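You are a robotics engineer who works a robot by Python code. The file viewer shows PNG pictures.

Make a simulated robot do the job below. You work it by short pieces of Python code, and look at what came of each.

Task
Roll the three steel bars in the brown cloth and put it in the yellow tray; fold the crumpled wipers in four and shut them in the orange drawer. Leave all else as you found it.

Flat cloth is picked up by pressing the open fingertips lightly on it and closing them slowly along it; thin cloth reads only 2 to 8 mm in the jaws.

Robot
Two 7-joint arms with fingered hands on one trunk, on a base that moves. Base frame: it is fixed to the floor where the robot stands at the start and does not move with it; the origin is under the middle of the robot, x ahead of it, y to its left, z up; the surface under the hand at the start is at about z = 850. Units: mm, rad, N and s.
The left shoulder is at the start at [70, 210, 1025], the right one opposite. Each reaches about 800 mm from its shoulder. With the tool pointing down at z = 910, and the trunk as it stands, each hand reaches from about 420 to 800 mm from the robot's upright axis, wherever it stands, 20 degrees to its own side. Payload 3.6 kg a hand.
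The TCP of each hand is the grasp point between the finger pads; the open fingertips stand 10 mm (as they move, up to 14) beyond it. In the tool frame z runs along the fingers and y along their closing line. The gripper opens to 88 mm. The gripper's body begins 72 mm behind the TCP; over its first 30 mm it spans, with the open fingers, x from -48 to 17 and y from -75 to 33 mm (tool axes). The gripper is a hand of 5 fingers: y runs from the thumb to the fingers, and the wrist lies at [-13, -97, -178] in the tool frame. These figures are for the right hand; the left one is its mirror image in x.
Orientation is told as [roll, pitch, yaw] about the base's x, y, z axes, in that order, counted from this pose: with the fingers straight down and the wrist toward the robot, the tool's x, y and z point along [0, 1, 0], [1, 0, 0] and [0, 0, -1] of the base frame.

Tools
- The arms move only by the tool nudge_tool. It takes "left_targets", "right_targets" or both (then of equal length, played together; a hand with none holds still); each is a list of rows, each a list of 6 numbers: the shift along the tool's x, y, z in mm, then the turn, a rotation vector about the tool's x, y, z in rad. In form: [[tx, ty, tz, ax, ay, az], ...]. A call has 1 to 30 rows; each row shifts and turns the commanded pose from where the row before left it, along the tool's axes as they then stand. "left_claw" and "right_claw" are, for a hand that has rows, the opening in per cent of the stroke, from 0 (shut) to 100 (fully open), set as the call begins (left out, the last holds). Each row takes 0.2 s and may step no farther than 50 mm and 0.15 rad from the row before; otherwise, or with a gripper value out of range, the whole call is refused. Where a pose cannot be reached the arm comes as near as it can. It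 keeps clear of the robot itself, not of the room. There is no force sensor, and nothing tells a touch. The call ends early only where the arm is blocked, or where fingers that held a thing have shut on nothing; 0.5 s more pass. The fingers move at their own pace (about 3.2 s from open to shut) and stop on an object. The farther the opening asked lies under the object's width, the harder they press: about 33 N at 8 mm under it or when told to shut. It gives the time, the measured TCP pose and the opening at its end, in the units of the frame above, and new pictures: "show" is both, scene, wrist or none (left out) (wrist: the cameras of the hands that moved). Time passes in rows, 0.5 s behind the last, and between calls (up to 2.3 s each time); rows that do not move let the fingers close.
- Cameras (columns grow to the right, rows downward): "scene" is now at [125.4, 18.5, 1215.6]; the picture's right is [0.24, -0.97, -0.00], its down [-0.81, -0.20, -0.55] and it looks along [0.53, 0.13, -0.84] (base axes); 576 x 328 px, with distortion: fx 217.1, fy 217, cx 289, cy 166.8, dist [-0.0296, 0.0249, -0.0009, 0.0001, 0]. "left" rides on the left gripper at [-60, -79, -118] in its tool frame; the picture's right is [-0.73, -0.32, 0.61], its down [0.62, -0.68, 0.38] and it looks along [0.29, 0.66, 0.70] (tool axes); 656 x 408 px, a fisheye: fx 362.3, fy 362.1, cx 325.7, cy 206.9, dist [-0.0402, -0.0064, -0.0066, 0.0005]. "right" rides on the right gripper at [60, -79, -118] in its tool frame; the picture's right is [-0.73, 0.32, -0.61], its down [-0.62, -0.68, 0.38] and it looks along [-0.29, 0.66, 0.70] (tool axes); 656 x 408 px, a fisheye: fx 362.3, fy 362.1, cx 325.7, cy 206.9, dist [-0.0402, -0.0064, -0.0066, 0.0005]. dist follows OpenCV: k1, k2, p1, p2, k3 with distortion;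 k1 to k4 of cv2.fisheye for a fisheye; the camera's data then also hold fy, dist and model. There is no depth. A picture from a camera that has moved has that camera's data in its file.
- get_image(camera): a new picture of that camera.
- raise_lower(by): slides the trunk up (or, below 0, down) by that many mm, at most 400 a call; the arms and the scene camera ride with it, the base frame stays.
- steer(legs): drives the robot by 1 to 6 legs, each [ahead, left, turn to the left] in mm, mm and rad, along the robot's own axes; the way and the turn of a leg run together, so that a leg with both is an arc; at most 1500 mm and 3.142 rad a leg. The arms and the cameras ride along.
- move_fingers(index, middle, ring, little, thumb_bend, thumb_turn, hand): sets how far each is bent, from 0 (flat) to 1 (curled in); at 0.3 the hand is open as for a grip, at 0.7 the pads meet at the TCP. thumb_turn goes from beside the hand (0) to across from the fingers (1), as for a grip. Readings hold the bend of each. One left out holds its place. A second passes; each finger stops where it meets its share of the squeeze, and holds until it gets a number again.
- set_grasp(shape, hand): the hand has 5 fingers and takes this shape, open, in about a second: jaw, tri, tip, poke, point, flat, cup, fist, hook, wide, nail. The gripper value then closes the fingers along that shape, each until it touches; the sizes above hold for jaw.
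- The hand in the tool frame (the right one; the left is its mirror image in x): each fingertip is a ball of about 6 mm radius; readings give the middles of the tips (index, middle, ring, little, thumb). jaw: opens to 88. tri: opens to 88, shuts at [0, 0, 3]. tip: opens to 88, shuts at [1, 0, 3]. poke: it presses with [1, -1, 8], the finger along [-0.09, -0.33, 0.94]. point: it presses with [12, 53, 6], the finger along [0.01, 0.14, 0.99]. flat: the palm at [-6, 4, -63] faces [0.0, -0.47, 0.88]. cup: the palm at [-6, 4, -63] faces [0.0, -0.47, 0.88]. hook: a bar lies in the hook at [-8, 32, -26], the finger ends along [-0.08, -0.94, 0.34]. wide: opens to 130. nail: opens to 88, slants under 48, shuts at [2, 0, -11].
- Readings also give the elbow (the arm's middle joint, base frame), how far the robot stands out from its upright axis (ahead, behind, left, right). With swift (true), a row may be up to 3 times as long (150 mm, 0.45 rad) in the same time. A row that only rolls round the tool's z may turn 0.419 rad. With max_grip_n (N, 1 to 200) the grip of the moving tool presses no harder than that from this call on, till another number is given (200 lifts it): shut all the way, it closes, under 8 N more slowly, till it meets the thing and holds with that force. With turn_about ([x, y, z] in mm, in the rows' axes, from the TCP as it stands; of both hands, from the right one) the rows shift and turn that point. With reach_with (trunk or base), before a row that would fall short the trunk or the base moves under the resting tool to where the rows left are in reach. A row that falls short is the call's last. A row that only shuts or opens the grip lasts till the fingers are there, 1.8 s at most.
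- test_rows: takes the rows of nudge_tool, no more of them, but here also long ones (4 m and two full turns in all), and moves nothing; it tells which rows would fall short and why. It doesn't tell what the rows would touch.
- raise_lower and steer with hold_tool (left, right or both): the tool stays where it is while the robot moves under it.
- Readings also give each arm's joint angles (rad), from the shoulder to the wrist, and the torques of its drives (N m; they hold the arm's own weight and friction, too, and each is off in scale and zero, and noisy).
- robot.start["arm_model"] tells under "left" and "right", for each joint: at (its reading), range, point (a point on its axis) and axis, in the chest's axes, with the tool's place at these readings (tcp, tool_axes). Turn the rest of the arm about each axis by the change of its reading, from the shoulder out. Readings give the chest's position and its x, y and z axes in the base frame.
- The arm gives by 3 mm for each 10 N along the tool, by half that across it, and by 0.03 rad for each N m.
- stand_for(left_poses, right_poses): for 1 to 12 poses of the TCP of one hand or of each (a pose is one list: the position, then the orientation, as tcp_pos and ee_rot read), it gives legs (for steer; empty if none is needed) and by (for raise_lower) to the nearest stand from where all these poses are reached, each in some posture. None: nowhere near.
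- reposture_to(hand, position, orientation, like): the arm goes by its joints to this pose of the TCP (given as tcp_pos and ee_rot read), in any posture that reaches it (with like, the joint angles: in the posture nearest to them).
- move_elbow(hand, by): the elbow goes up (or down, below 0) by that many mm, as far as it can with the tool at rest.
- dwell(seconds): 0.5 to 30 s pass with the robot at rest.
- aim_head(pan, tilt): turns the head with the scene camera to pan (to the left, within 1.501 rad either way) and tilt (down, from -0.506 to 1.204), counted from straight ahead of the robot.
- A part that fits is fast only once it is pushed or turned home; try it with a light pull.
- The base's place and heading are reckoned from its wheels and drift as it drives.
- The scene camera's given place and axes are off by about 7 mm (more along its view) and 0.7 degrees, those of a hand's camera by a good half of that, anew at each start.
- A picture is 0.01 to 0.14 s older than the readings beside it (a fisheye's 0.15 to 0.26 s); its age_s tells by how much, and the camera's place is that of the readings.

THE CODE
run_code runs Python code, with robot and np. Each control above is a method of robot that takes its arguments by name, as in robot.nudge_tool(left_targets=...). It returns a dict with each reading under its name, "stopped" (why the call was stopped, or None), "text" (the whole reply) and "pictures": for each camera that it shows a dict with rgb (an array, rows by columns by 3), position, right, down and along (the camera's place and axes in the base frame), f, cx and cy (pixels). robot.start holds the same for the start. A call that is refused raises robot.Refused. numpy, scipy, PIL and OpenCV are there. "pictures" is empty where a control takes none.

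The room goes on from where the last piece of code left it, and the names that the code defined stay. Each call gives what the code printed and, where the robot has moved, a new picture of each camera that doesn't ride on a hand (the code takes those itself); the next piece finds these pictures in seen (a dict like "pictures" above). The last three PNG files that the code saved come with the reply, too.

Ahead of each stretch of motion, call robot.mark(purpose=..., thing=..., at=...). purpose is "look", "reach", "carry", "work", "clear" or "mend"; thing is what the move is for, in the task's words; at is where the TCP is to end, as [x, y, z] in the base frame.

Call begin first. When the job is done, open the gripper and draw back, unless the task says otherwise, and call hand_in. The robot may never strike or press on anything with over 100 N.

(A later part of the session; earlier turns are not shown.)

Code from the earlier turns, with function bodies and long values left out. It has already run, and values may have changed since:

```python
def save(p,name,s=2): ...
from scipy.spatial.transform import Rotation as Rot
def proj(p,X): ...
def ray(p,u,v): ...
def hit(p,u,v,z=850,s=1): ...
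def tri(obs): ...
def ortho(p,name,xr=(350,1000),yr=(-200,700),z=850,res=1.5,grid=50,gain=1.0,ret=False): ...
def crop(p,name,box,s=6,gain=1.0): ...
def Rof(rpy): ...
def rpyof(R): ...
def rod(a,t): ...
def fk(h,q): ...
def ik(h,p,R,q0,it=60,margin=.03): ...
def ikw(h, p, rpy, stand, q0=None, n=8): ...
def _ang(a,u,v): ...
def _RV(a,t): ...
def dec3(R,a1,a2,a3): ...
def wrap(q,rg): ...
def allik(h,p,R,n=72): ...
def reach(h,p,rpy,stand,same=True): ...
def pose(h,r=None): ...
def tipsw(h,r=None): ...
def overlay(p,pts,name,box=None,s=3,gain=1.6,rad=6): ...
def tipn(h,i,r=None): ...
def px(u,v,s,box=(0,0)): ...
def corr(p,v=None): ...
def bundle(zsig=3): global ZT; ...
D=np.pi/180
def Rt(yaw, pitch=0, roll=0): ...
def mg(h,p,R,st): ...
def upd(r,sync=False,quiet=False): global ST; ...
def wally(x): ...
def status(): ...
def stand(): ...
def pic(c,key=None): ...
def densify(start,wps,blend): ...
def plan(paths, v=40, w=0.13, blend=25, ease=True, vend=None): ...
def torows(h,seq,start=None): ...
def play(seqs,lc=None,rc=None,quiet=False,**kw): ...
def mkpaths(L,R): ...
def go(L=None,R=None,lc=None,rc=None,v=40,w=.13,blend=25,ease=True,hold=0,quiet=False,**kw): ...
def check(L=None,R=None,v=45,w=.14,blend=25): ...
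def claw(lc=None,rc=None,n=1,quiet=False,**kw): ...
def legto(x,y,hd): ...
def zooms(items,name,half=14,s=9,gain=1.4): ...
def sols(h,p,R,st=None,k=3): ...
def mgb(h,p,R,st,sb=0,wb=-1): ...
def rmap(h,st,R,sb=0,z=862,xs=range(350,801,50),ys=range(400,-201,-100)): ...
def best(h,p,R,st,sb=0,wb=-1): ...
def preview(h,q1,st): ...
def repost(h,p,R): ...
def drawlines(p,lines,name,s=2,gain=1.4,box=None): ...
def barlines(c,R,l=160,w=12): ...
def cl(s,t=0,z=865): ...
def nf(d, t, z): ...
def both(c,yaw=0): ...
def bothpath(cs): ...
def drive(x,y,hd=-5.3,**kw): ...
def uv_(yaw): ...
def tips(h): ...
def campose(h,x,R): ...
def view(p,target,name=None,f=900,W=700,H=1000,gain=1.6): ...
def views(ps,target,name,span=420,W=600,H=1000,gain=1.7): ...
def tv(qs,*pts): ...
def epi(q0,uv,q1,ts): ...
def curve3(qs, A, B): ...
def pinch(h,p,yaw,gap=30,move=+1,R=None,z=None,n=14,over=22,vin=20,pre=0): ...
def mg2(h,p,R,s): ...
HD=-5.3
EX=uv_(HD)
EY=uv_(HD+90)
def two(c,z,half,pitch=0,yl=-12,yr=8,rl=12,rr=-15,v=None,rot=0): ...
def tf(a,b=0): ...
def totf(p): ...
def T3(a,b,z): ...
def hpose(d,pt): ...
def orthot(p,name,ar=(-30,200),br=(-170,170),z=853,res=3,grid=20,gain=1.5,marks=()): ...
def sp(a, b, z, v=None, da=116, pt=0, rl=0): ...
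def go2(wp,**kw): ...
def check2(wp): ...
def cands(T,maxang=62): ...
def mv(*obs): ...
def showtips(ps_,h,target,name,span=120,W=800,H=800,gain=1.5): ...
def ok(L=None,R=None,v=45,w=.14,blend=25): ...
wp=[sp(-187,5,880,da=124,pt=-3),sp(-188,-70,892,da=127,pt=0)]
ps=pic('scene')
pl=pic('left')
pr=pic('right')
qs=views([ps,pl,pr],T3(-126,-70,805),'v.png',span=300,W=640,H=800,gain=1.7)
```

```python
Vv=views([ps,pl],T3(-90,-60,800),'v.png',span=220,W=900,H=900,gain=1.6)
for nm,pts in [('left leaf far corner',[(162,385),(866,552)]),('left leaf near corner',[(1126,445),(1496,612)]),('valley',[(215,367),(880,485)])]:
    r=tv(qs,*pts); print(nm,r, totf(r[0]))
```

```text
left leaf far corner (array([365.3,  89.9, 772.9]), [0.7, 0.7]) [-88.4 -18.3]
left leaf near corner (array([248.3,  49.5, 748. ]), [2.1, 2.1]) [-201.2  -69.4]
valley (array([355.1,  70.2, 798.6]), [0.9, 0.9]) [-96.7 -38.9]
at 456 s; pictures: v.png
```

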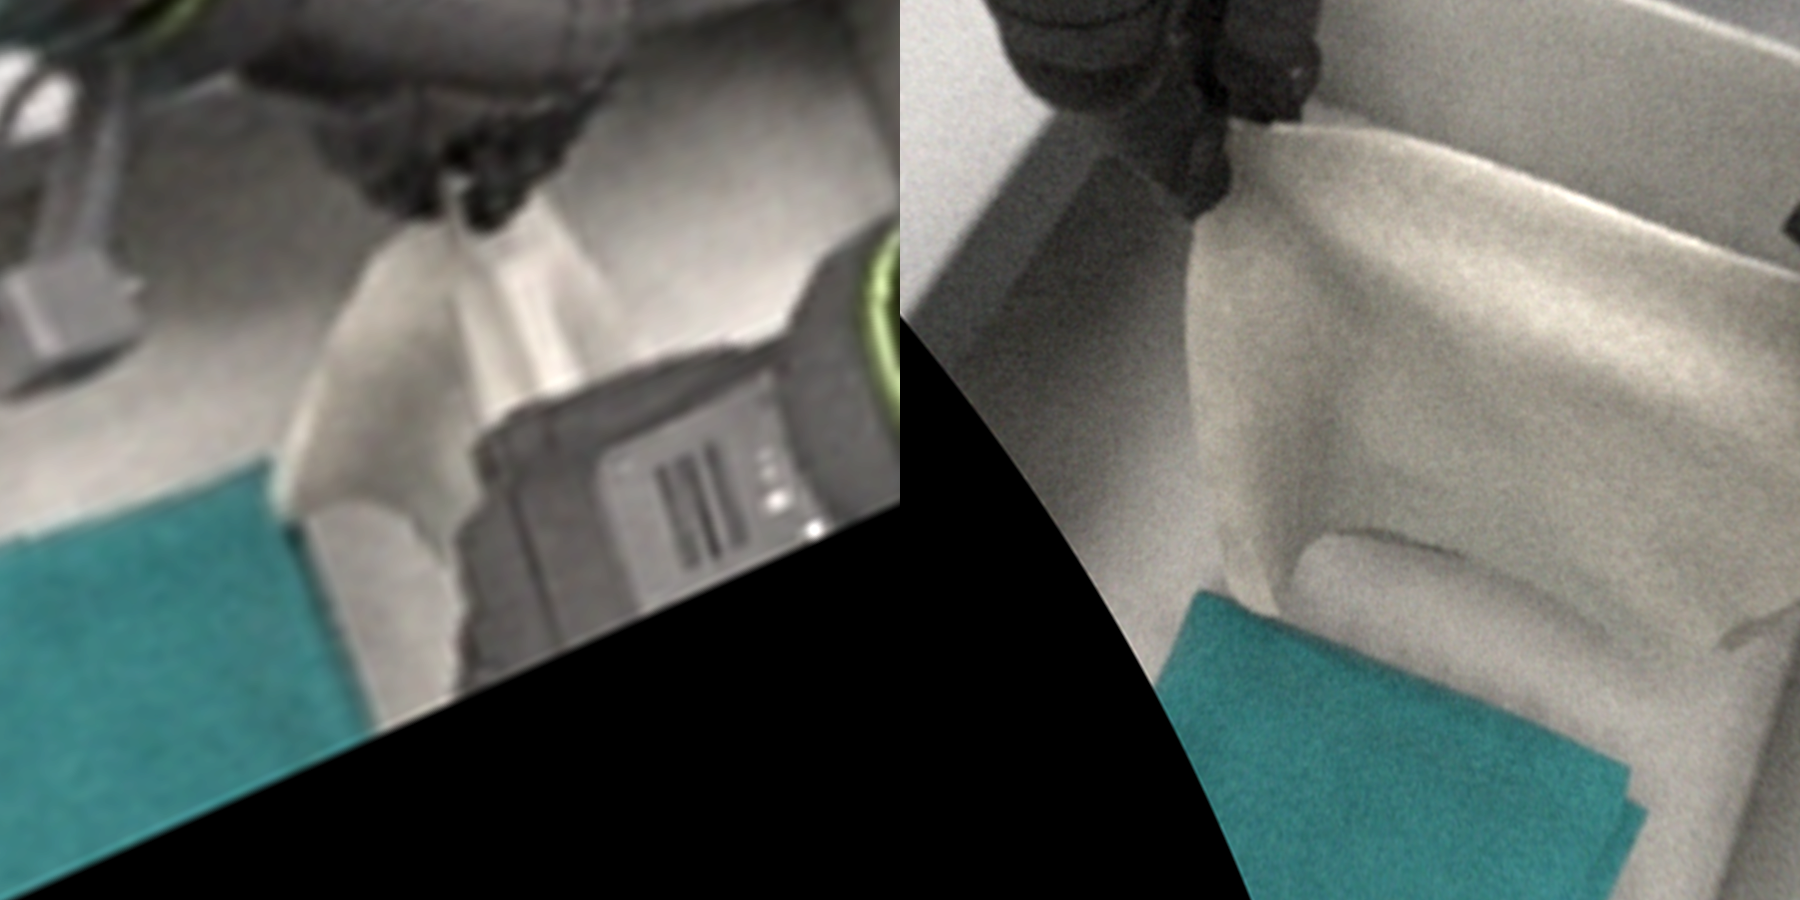

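```python
def spt(a,b,z,t,da=125.5,pt=0,v=None,k=.6,yaw=0):
    # a,b,z: far (left) pinch; near pinch is higher by the tilt t (deg); yaw turns the spine about the far pinch
    Y=Rot.from_euler('z',yaw*D).as_matrix(); ex=Y@EX; ey=Y@EY
    pf_=T3(a,b,z); pn_=pf_-da*np.cos(t*D)*ex+np.array([0,0,da*np.sin(t*D)])
    Q=Rot.from_rotvec(ey*t*k*D).as_matrix()
    L=(pf_,Q@Y@Rt(HD-90,-pt,0)); R=(pn_,Q@Y@Rt(HD+90,pt,0))
    return (L+(v,),R+(v,)) if v else (L,R)
wp=[spt(-72,-125,885,28)]
print(wp[0][0][1][:,2],wp[0][1][1][:,2],totf(wp[0][1][0]),wp[0][1][0])
ok(L=[w[0] for w in wp],R=[w[1] for w in wp])
robot.mark(purpose='mend',thing='white wiper',at=list(map(float,wp[0][1][0])))
go2(wp,v=22,blend=12,max_grip_n=7)
ps=pic('scene'); pl=pic('left'); pr=pic('right')
qs=views([ps,pl,pr],T3(-110,-125,820),'v.png',span=300,W=640,H=800,gain=1.7)
save(pr,'r.png',2); save(pl,'l.png',2)
print(tips('left'),tips('right'))
```

```text
[-0.2877961   0.02669804 -0.9573195 ] [-0.2877961   0.02669804 -0.9573195 ] [-182.8 -125. ] [261.42532126  -7.5793273  943.91868113]
L [371.5 -18.3 885.2] rpy [-16.9  -0.1 -95.2] err [-0.3 -0.5  0.2] 0.2 gap 0.0 elb [403.0, 333.0, 1183.0] q [ 1.38  0.18 -1.98  1.54  1.98 -0.57 -0.45]
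R [261.4  -8.7 944.6] rpy [17.1  0.  84.8] err [-0.  -1.1  0.7] 0.3 gap 0.0 elb [154.0, -354.0, 1129.0] q [ 0.66  1.08 -1.13  2.34  1.56 -1.09 -0.44]
base [16.0, 129.3, -0.09] chest z 1253.1 out [490.0, 270.0, 310.0, 540.0] t 460.1
[[-6.8, 2.6, 3.1], [7.4, 3.1, 3.6], [1.7, -9.4, 4.0]] [[7.2, 0.7, 2.3], [-5.3, 3.1, 4.6], [-1.1, -9.5, 3.3]]
at 460 s; pictures: scene, v.png, r.png, l.png
```

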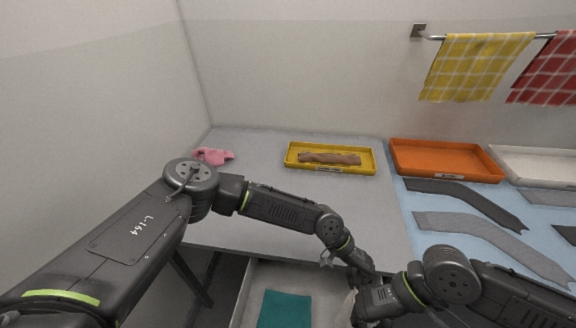

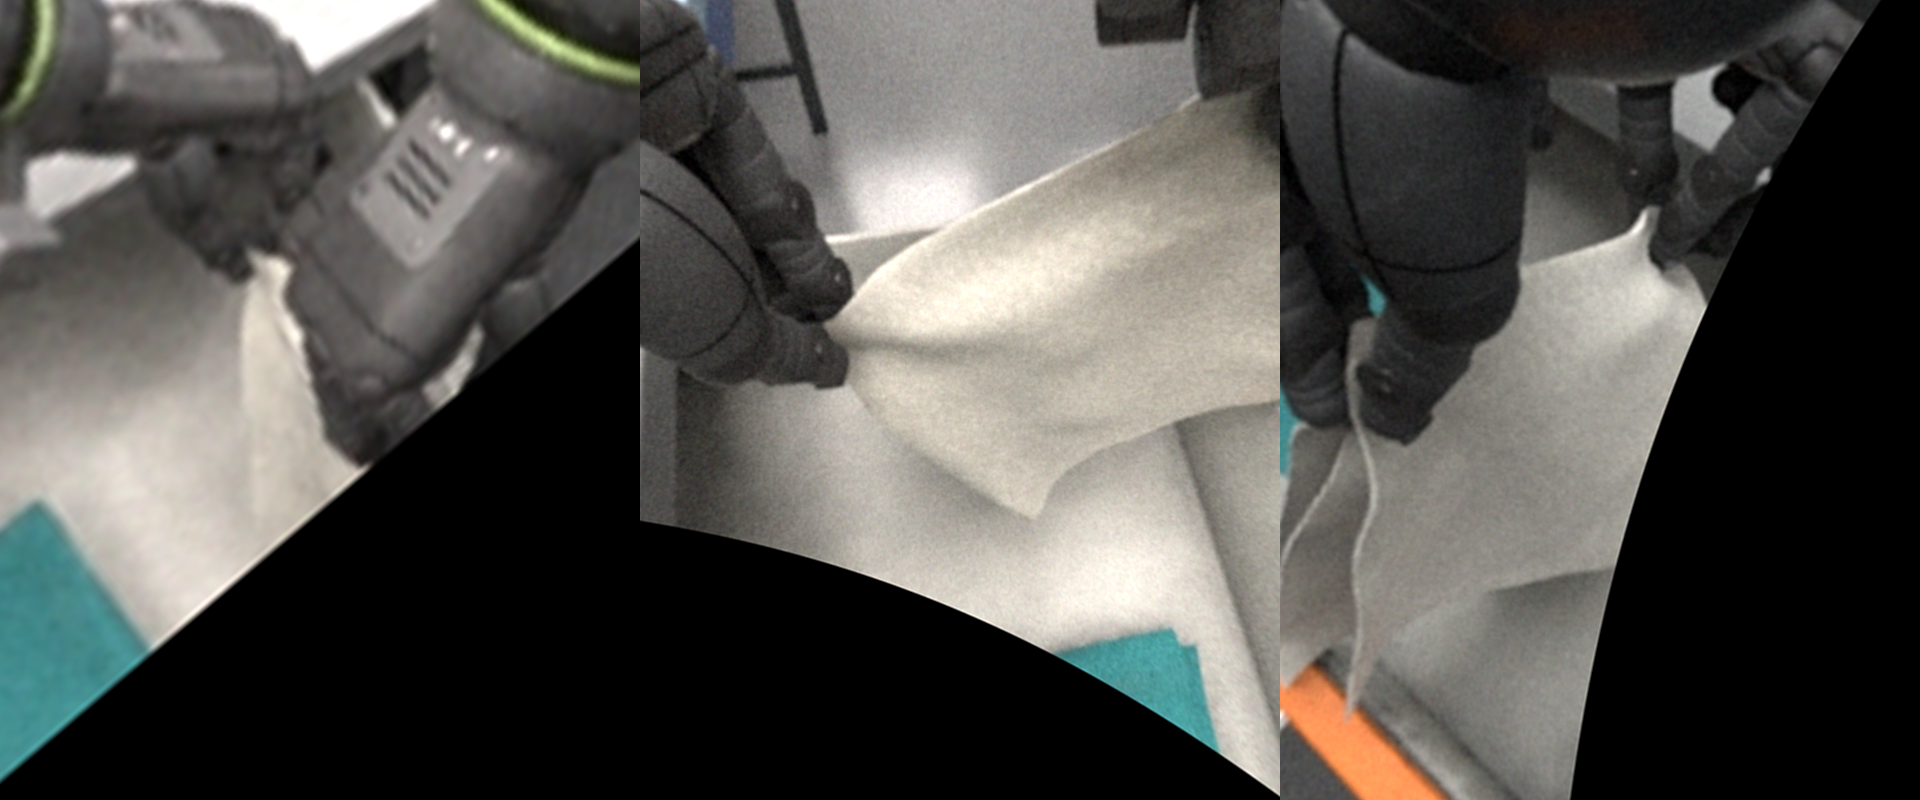

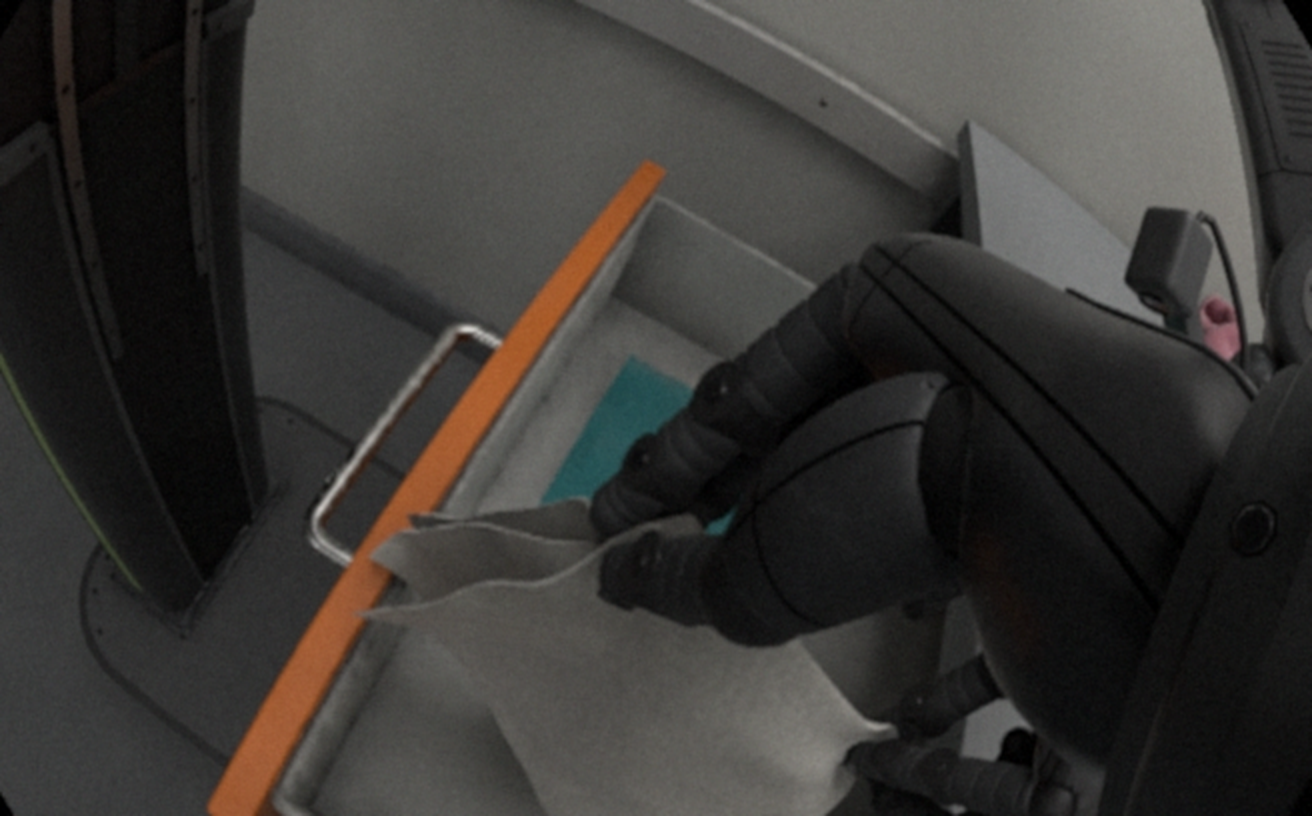

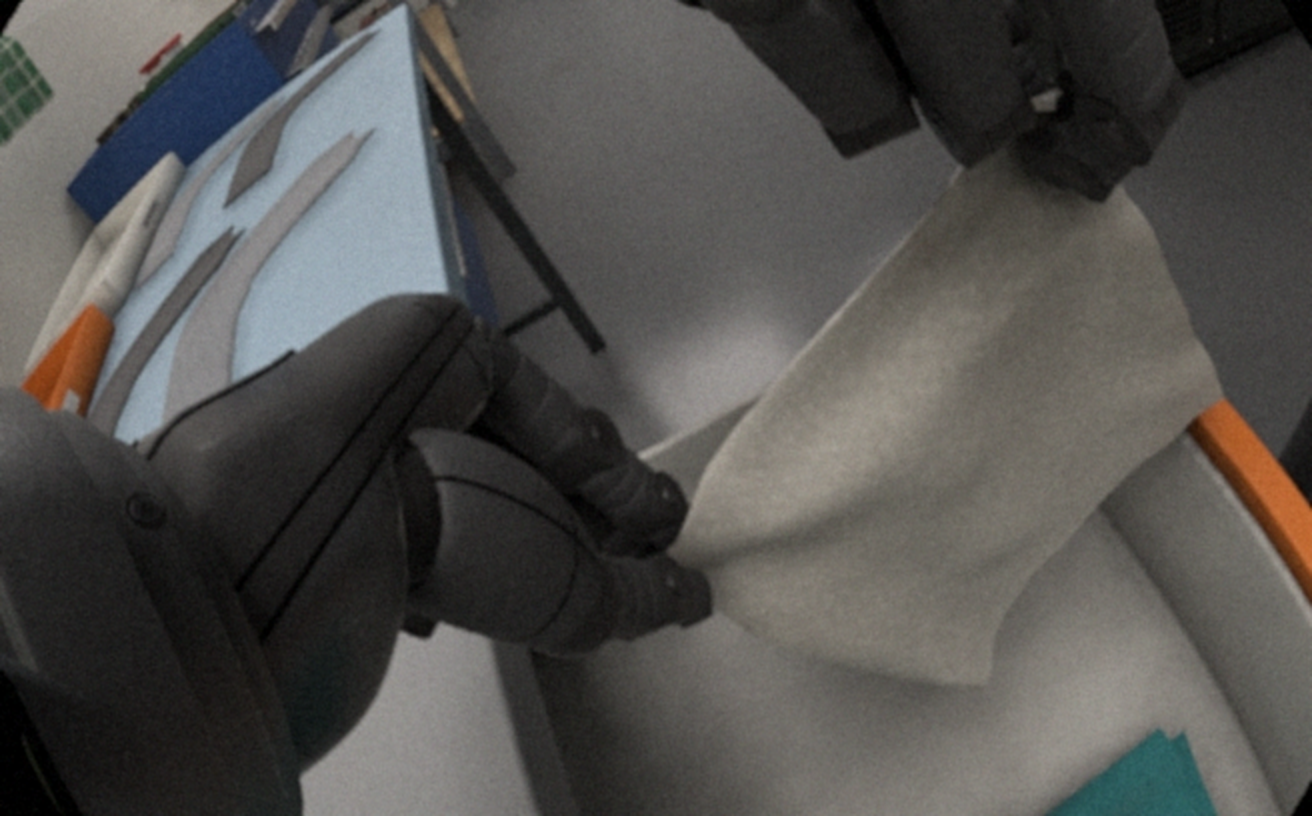

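```python
Vv=views([ps,pl,pr],T3(-150,-125,800),'v.png',span=300,W=640,H=800,gain=1.6)
r=tv(qs,(258,527),(1033,518)); print(r,totf(r[0]))
r=tri([(pl,1218,398,2),(pr,412,516,2)]); print(r,totf(r[0]))
for z in (760,775,790): print(z,totf(hit(pl,987,685,z,2)))
```

```text
(array([315.9,  30.1, 791.3]), [0.4, 0.4]) [-132.   -82.4]
(array([205.5,  22.2, 835.1]), [2.5, 2.5]) [-241.2 -100.5]
760 [-137.5  -86.4]
775 [-135.1  -83.9]
790 [-132.8  -81.5]
at 460 s; pictures: v.png
```

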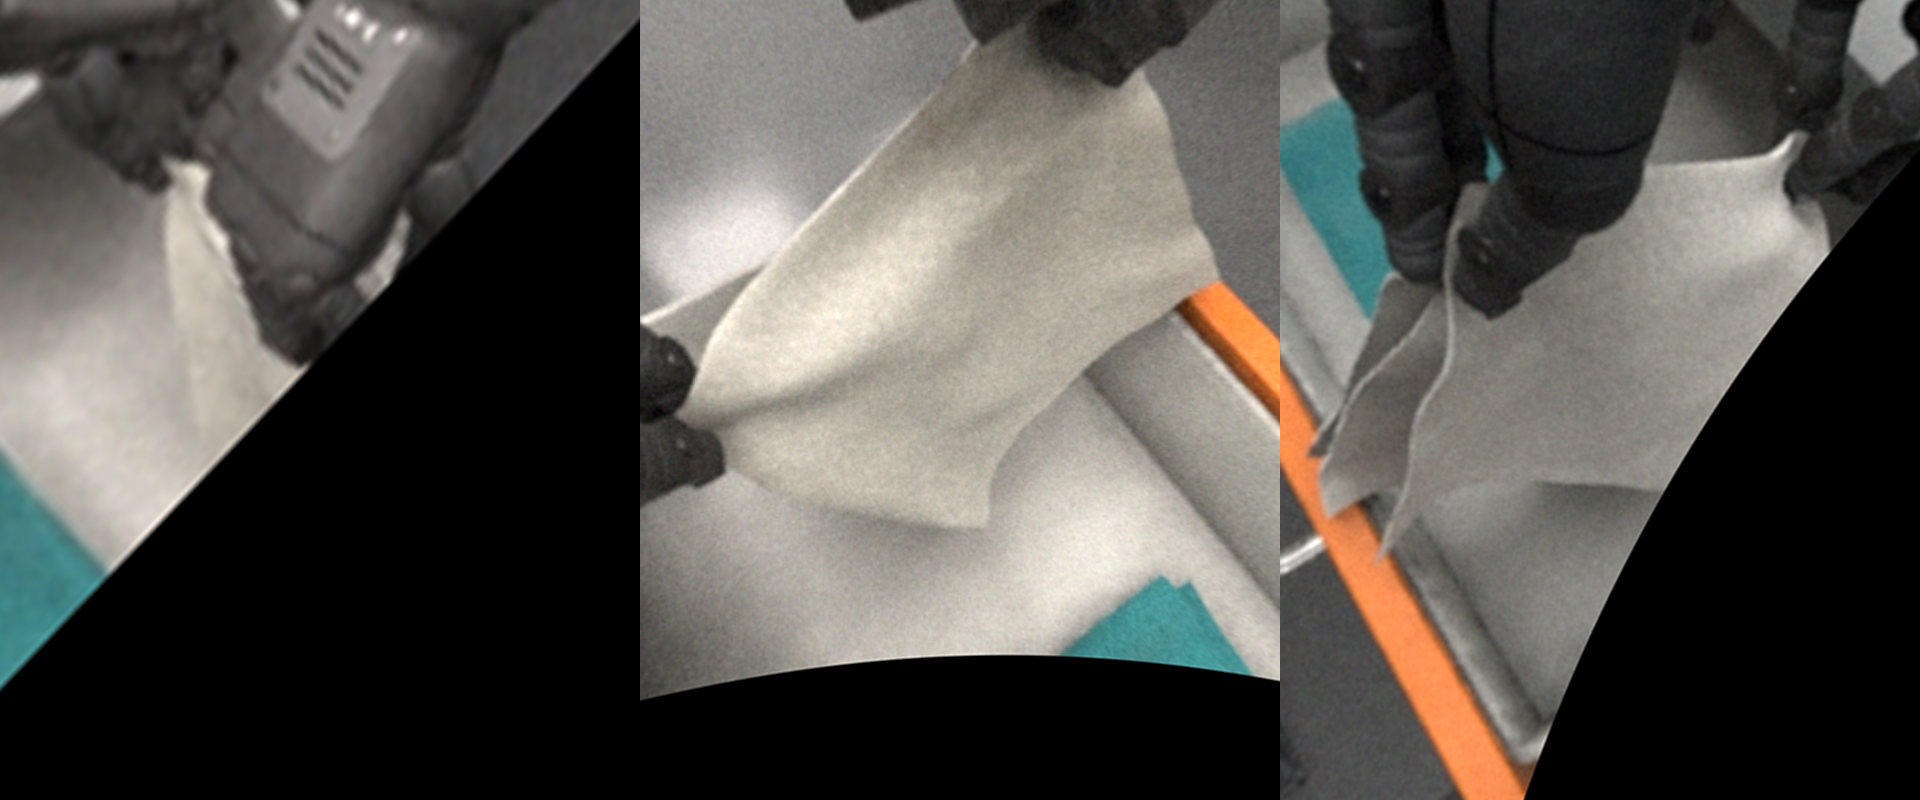

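```python
wp=[spt(-58,-150,955,25),spt(-42,-272,955,24),spt(-40,-275,872,24),spt(-40,-205,858,22)]
rest=[spt(-55,-168,838,10),spt(-64,-125,795,2),spt(-64,-80,758,0),spt(-64,-52,742,0)]
ok(L=[w[0] for w in wp+rest],R=[w[1] for w in wp+rest])
robot.mark(purpose='mend',thing='white wiper',at=list(map(float,wp[-1][1][0])))
go2(wp,v=26,blend=18,max_grip_n=7)
ps=pic('scene'); pl=pic('left'); pr=pic('right')
qs=views([ps,pl,pr],T3(-110,-215,810),'v.png',span=300,W=640,H=800,gain=1.7)
save(pr,'r.png',2); save(pl,'l.png',2)
print(tips('left'),tips('right'))
```

```text
L [ 395.6 -100.8  858.1] rpy [-13.4   0.1 -95.3] err [-0.6 -0.4  0.1] 0.2 gap 0.0 elb [365.0, 260.0, 1107.0] q [ 1.08 -0.06 -1.63  1.12  1.65 -0.83 -0.5 ]
R [280.6 -90.8 905.4] rpy [13.5  0.  84.9] err [ 0.2 -1.1  0.4] 0.4 gap 0.0 elb [113.0, -377.0, 1160.0] q [ 0.56  1.26 -1.09  2.18  1.71 -1.01 -0.86]
base [16.0, 129.3, -0.09] chest z 1252.3 out [510.0, 270.0, 270.0, 570.0] t 464.1
[[-6.8, 2.6, 3.1], [7.4, 3.1, 3.6], [1.7, -9.4, 4.0]] [[7.2, 0.7, 2.3], [-5.3, 3.1, 4.6], [-1.1, -9.5, 3.3]]
at 464 s; pictures: scene, v.png, r.png, l.png
```

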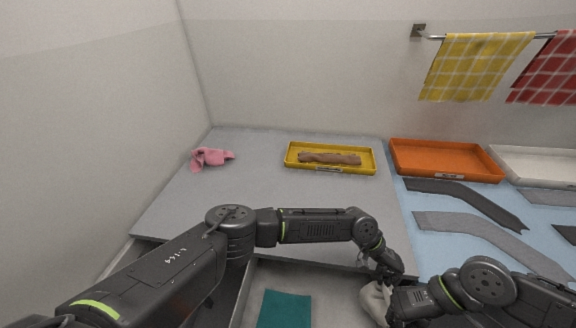

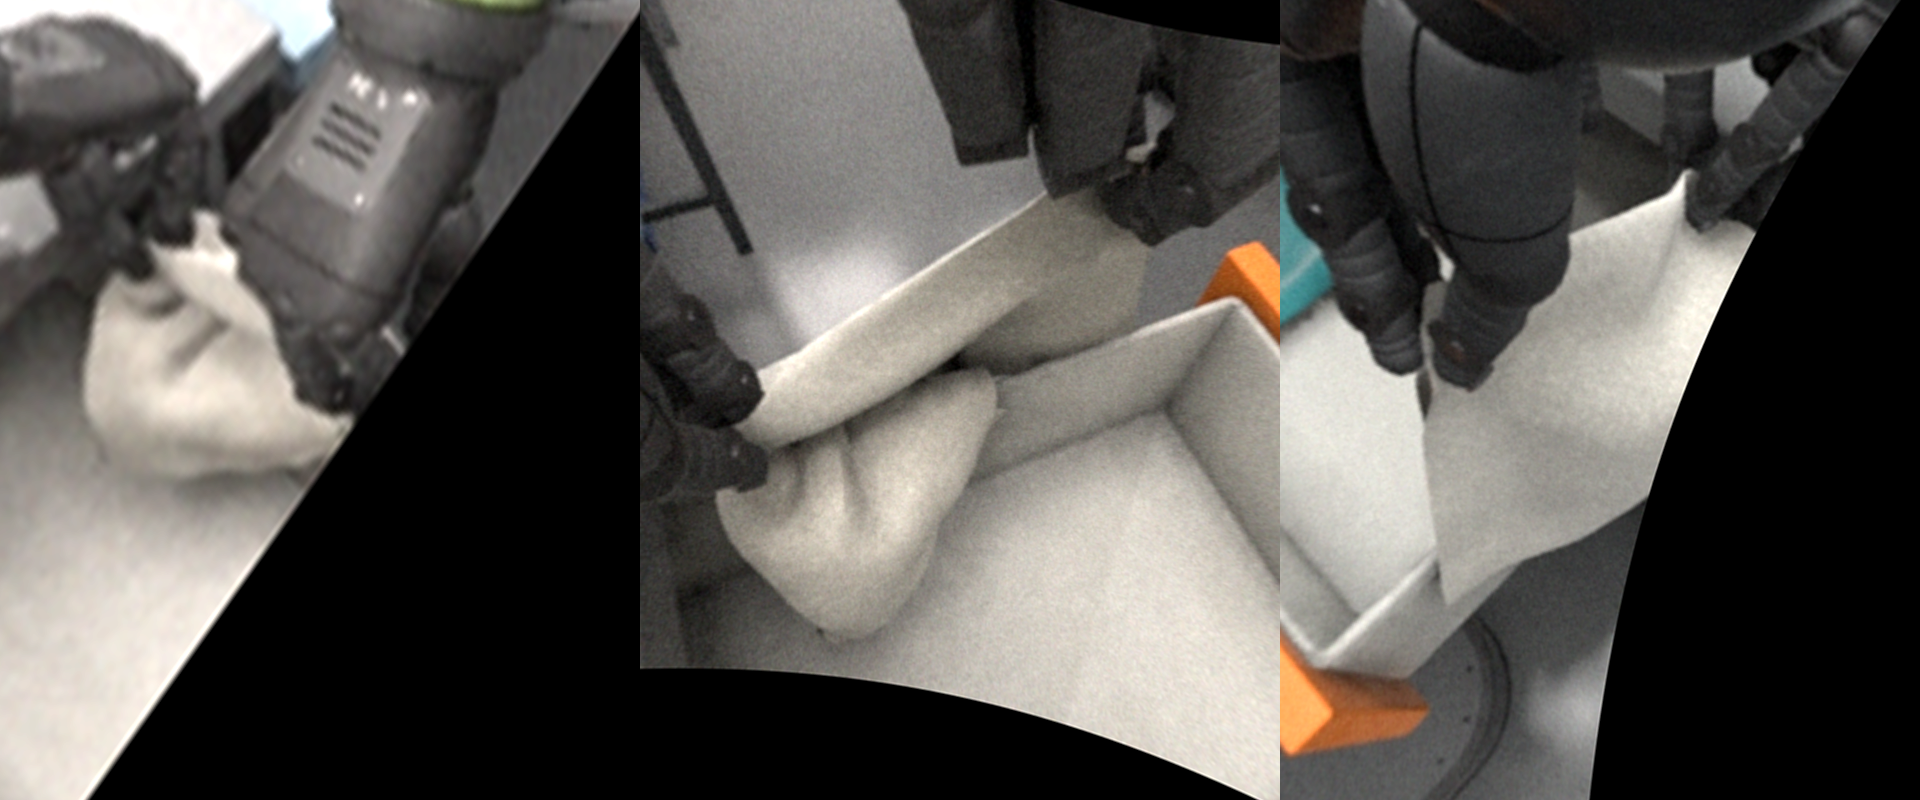

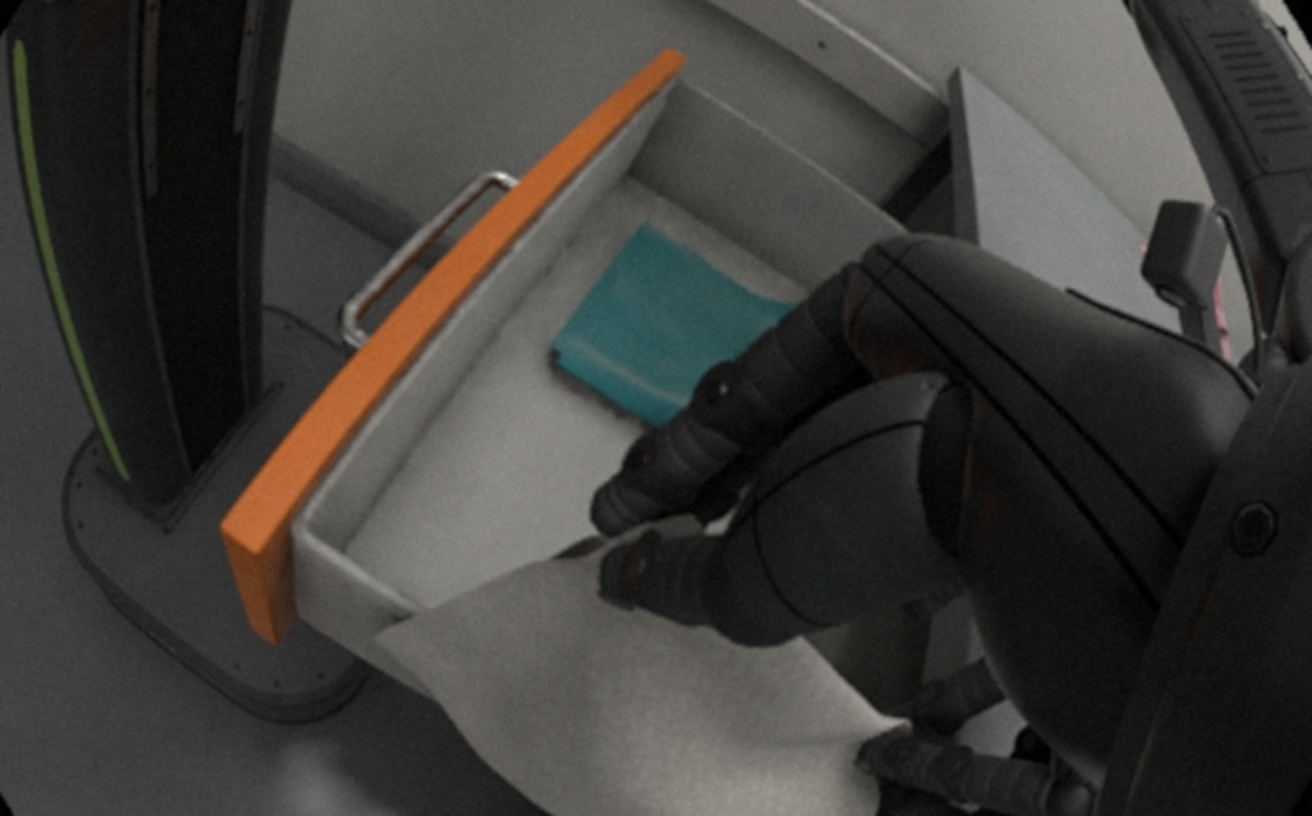

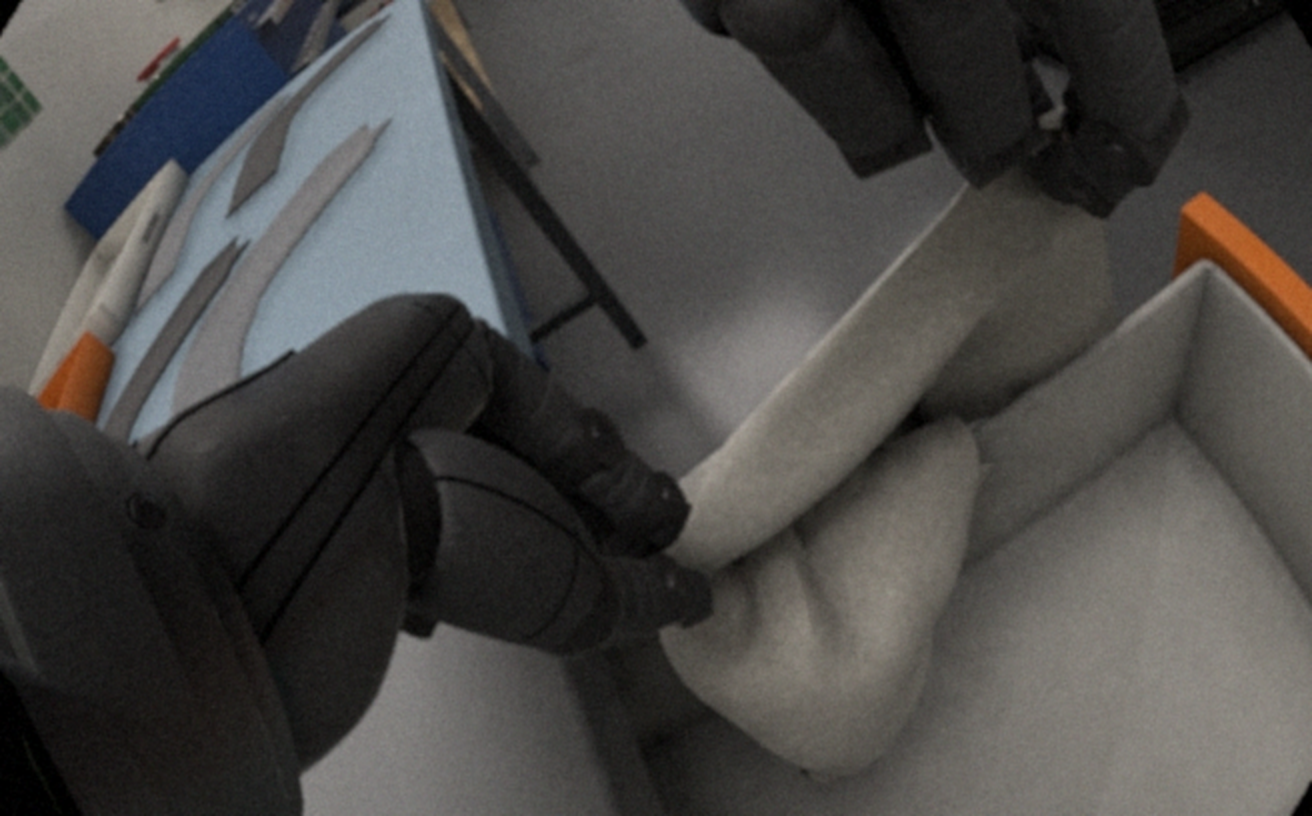

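```python
wp=[spt(-42,-262,925,23),spt(-42,-315,950,23),spt(-42,-322,880,23)]
ok(L=[w[0] for w in wp],R=[w[1] for w in wp])
robot.mark(purpose='mend',thing='white wiper',at=list(map(float,wp[-1][1][0])))
go2(wp,v=22,blend=10,max_grip_n=7)
ps=pic('scene'); pl=pic('left'); pr=pic('right')
qs=views([ps,pl,pr],T3(-110,-300,810),'v.png',span=300,W=640,H=800,gain=1.7)
save(pr,'r.png',2); save(pl,'l.png',2)
print(tips('left'),tips('right'))
```

```text
left hand would fall short: row 4, 5 (row 4: the arm would meet the robot's body; short by 23.0 mm and 0.0 rad; no clear posture reaches the last pose from here; it does with the base 0.0 mm ahead and -100.0 to the left; it does with the tool turned by [-0.384, -0.332, 0.087] rad about the base axes; with reach_with the robot looks for a place from which the rows are in reach)
left fingertips at the last pose, as now bent (base frame): [[375.0, -219.0, 879.0], [389.0, -221.0, 875.0], [417.0, -216.0, 929.0], [428.0, -216.0, 930.0], [384.0, -208.0, 876.0]]
right fingertips at the last pose, as n
Traceback (most recent call last):
  File "code183", line 2, in <module>
    ok(L=[w[0] for w in wp],R=[w[1] for w in wp])
    ~~^^^^^^^^^^^^^^^^^^^^^^^^^^^^^^^^^^^^^^^^^^^
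  File "code164", line 8, in ok
    if not t.startswith('every row'): print(t[:600]); raise RuntimeError('not in reach')
                                                      ^^^^^^^^^^^^^^^^^^^^^^^^^^^^^^^^^^
RuntimeError: not in reach
at 464 s; pictures: scene
```

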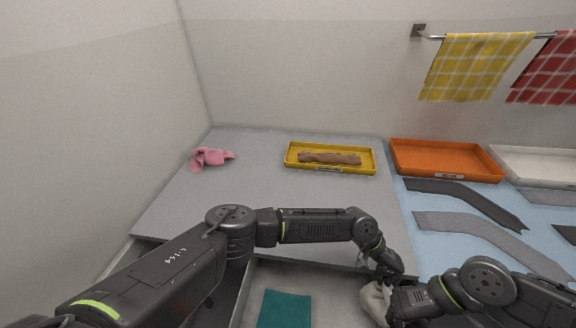

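```python
wp=[spt(-42,-262,928,23,pt=-12),spt(-42,-312,955,23,pt=-22),spt(-42,-318,885,23,pt=-24)]
ok(L=[w[0] for w in wp],R=[w[1] for w in wp])
robot.mark(purpose='mend',thing='white wiper',at=list(map(float,wp[-1][1][0])))
go2(wp,v=22,blend=10,max_grip_n=7)
ps=pic('scene'); pl=pic('left'); pr=pic('right')
qs=views([ps,pl,pr],T3(-110,-300,810),'v.png',span=300,W=640,H=800,gain=1.7)
save(pr,'r.png',2); save(pl,'l.png',2)
print(tips('left'),tips('right'))
```

```text
L [ 383.7 -213.5  885.4] rpy [-14.9 -23.1 -89.3] err [-0.1 -0.7  0.4] 0.2 gap 0.0 elb [325.0, 203.0, 1082.0] q [ 0.93 -0.26 -1.48  0.84  1.91 -0.59 -0.92]
R [ 269.  -203.2  934.2] rpy [15.3 23.  91.2] err [ 0.2 -1.1  0.2] 0.5 gap 0.0 elb [103.0, -390.0, 1216.0] q [ 0.99  1.42 -1.4   2.21  1.59 -1.31 -0.81]
base [16.0, 129.3, -0.09] chest z 1253.0 out [490.0, 270.0, 270.0, 580.0] t 467.6
[[-6.8, 2.6, 3.1], [7.4, 3.1, 3.6], [1.7, -9.4, 4.0]] [[7.2, 0.7, 2.3], [-5.3, 3.1, 4.6], [-1.1, -9.5, 3.3]]
at 468 s; pictures: scene, v.png, r.png, l.png
```

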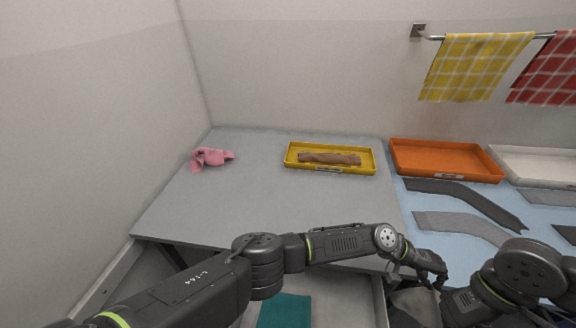

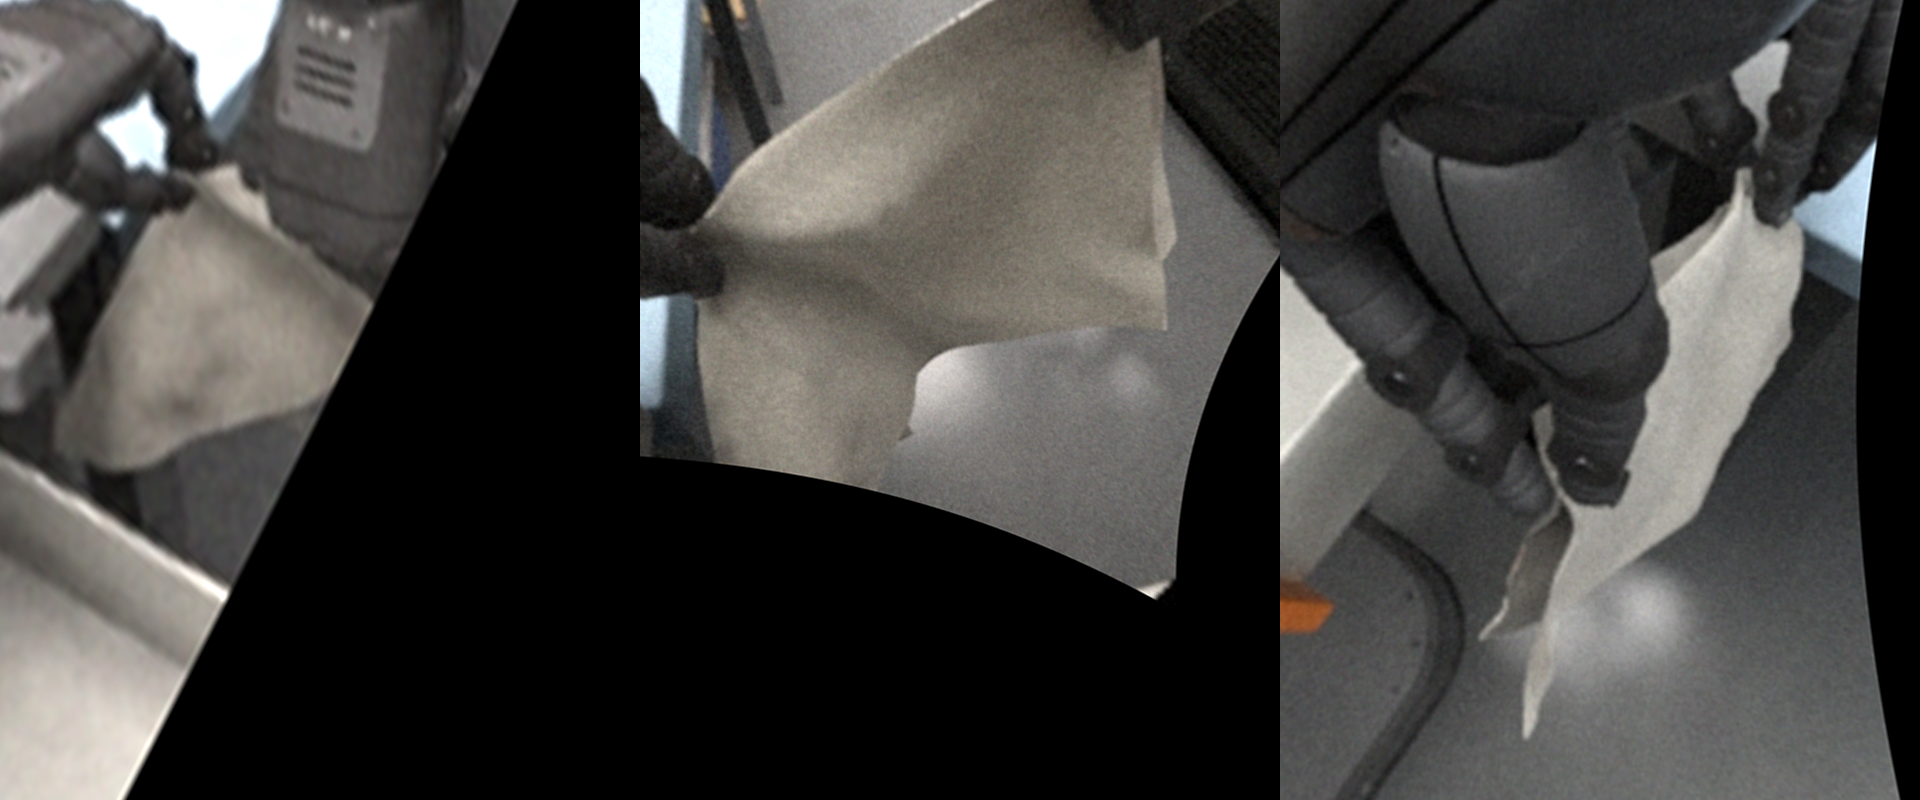

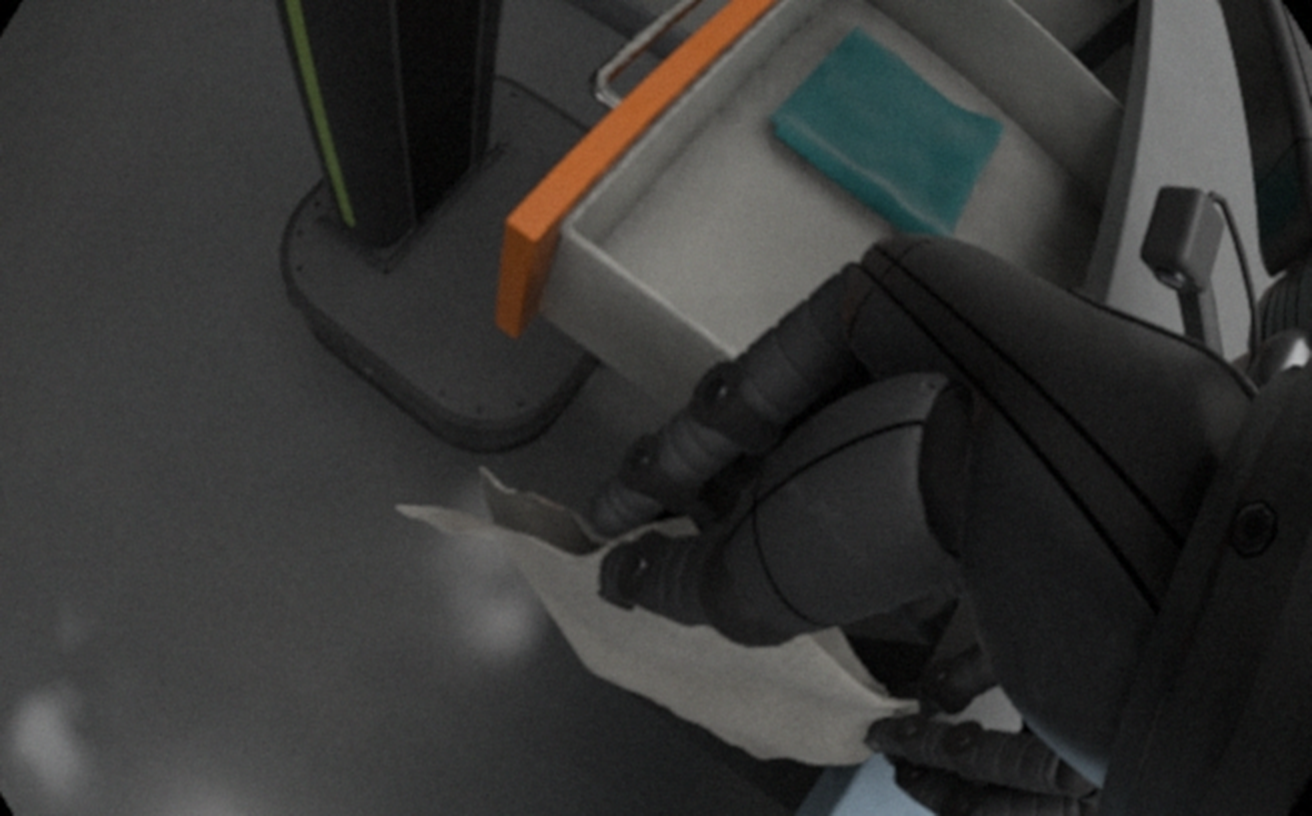

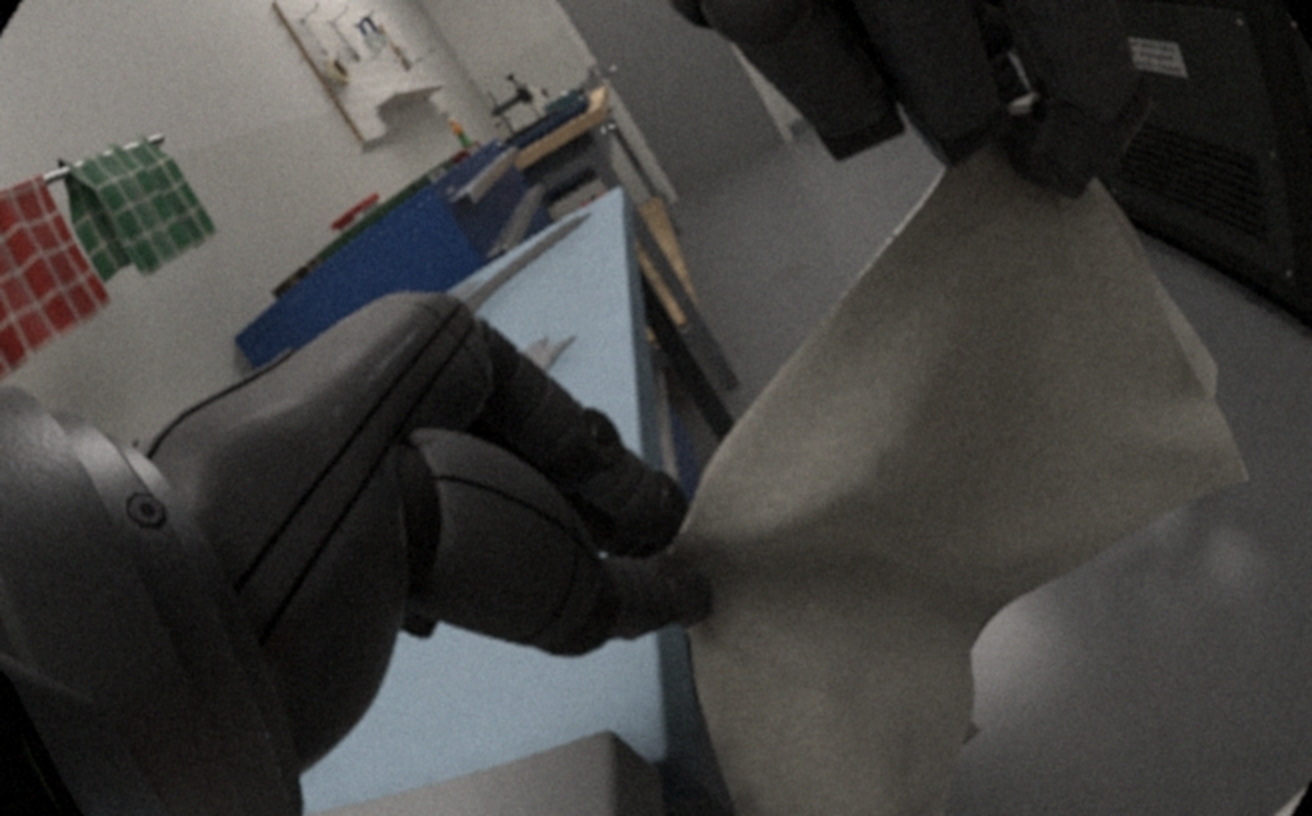

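```python
pfp=pose('left')[0]
for nm,u,v in [('tip',58,442),('bottom',120,470),('mid',230,428)]:
    for z in (760,780,800,820):
        X=hit(qs[0],u,v,z); print(nm,z,totf(X),round(np.linalg.norm(X-pfp)))
Vv=views([ps,pl],T3(-80,-270,810),'v.png',span=230,W=900,H=900,gain=1.8)
```

```text
tip 760 [ -18.2 -249.4] 145
tip 780 [ -26.3 -242.3] 131
tip 800 [ -34.5 -235.3] 120
tip 820 [ -42.7 -228.3] 112
bottom 760 [ -46.2 -252.9] 142
bottom 780 [ -53.6 -245.7] 129
bottom 800 [ -60.9 -238.6] 119
bottom 820 [ -68.3 -231.5] 112
mid 760 [ -71.9 -292.3] 132
mid 780 [ -78.6 -284. ] 117
mid 800 [ -85.2 -275.8] 105
mid 820 [ -91.9 -267.6] 97
at 468 s; pictures: v.png
```

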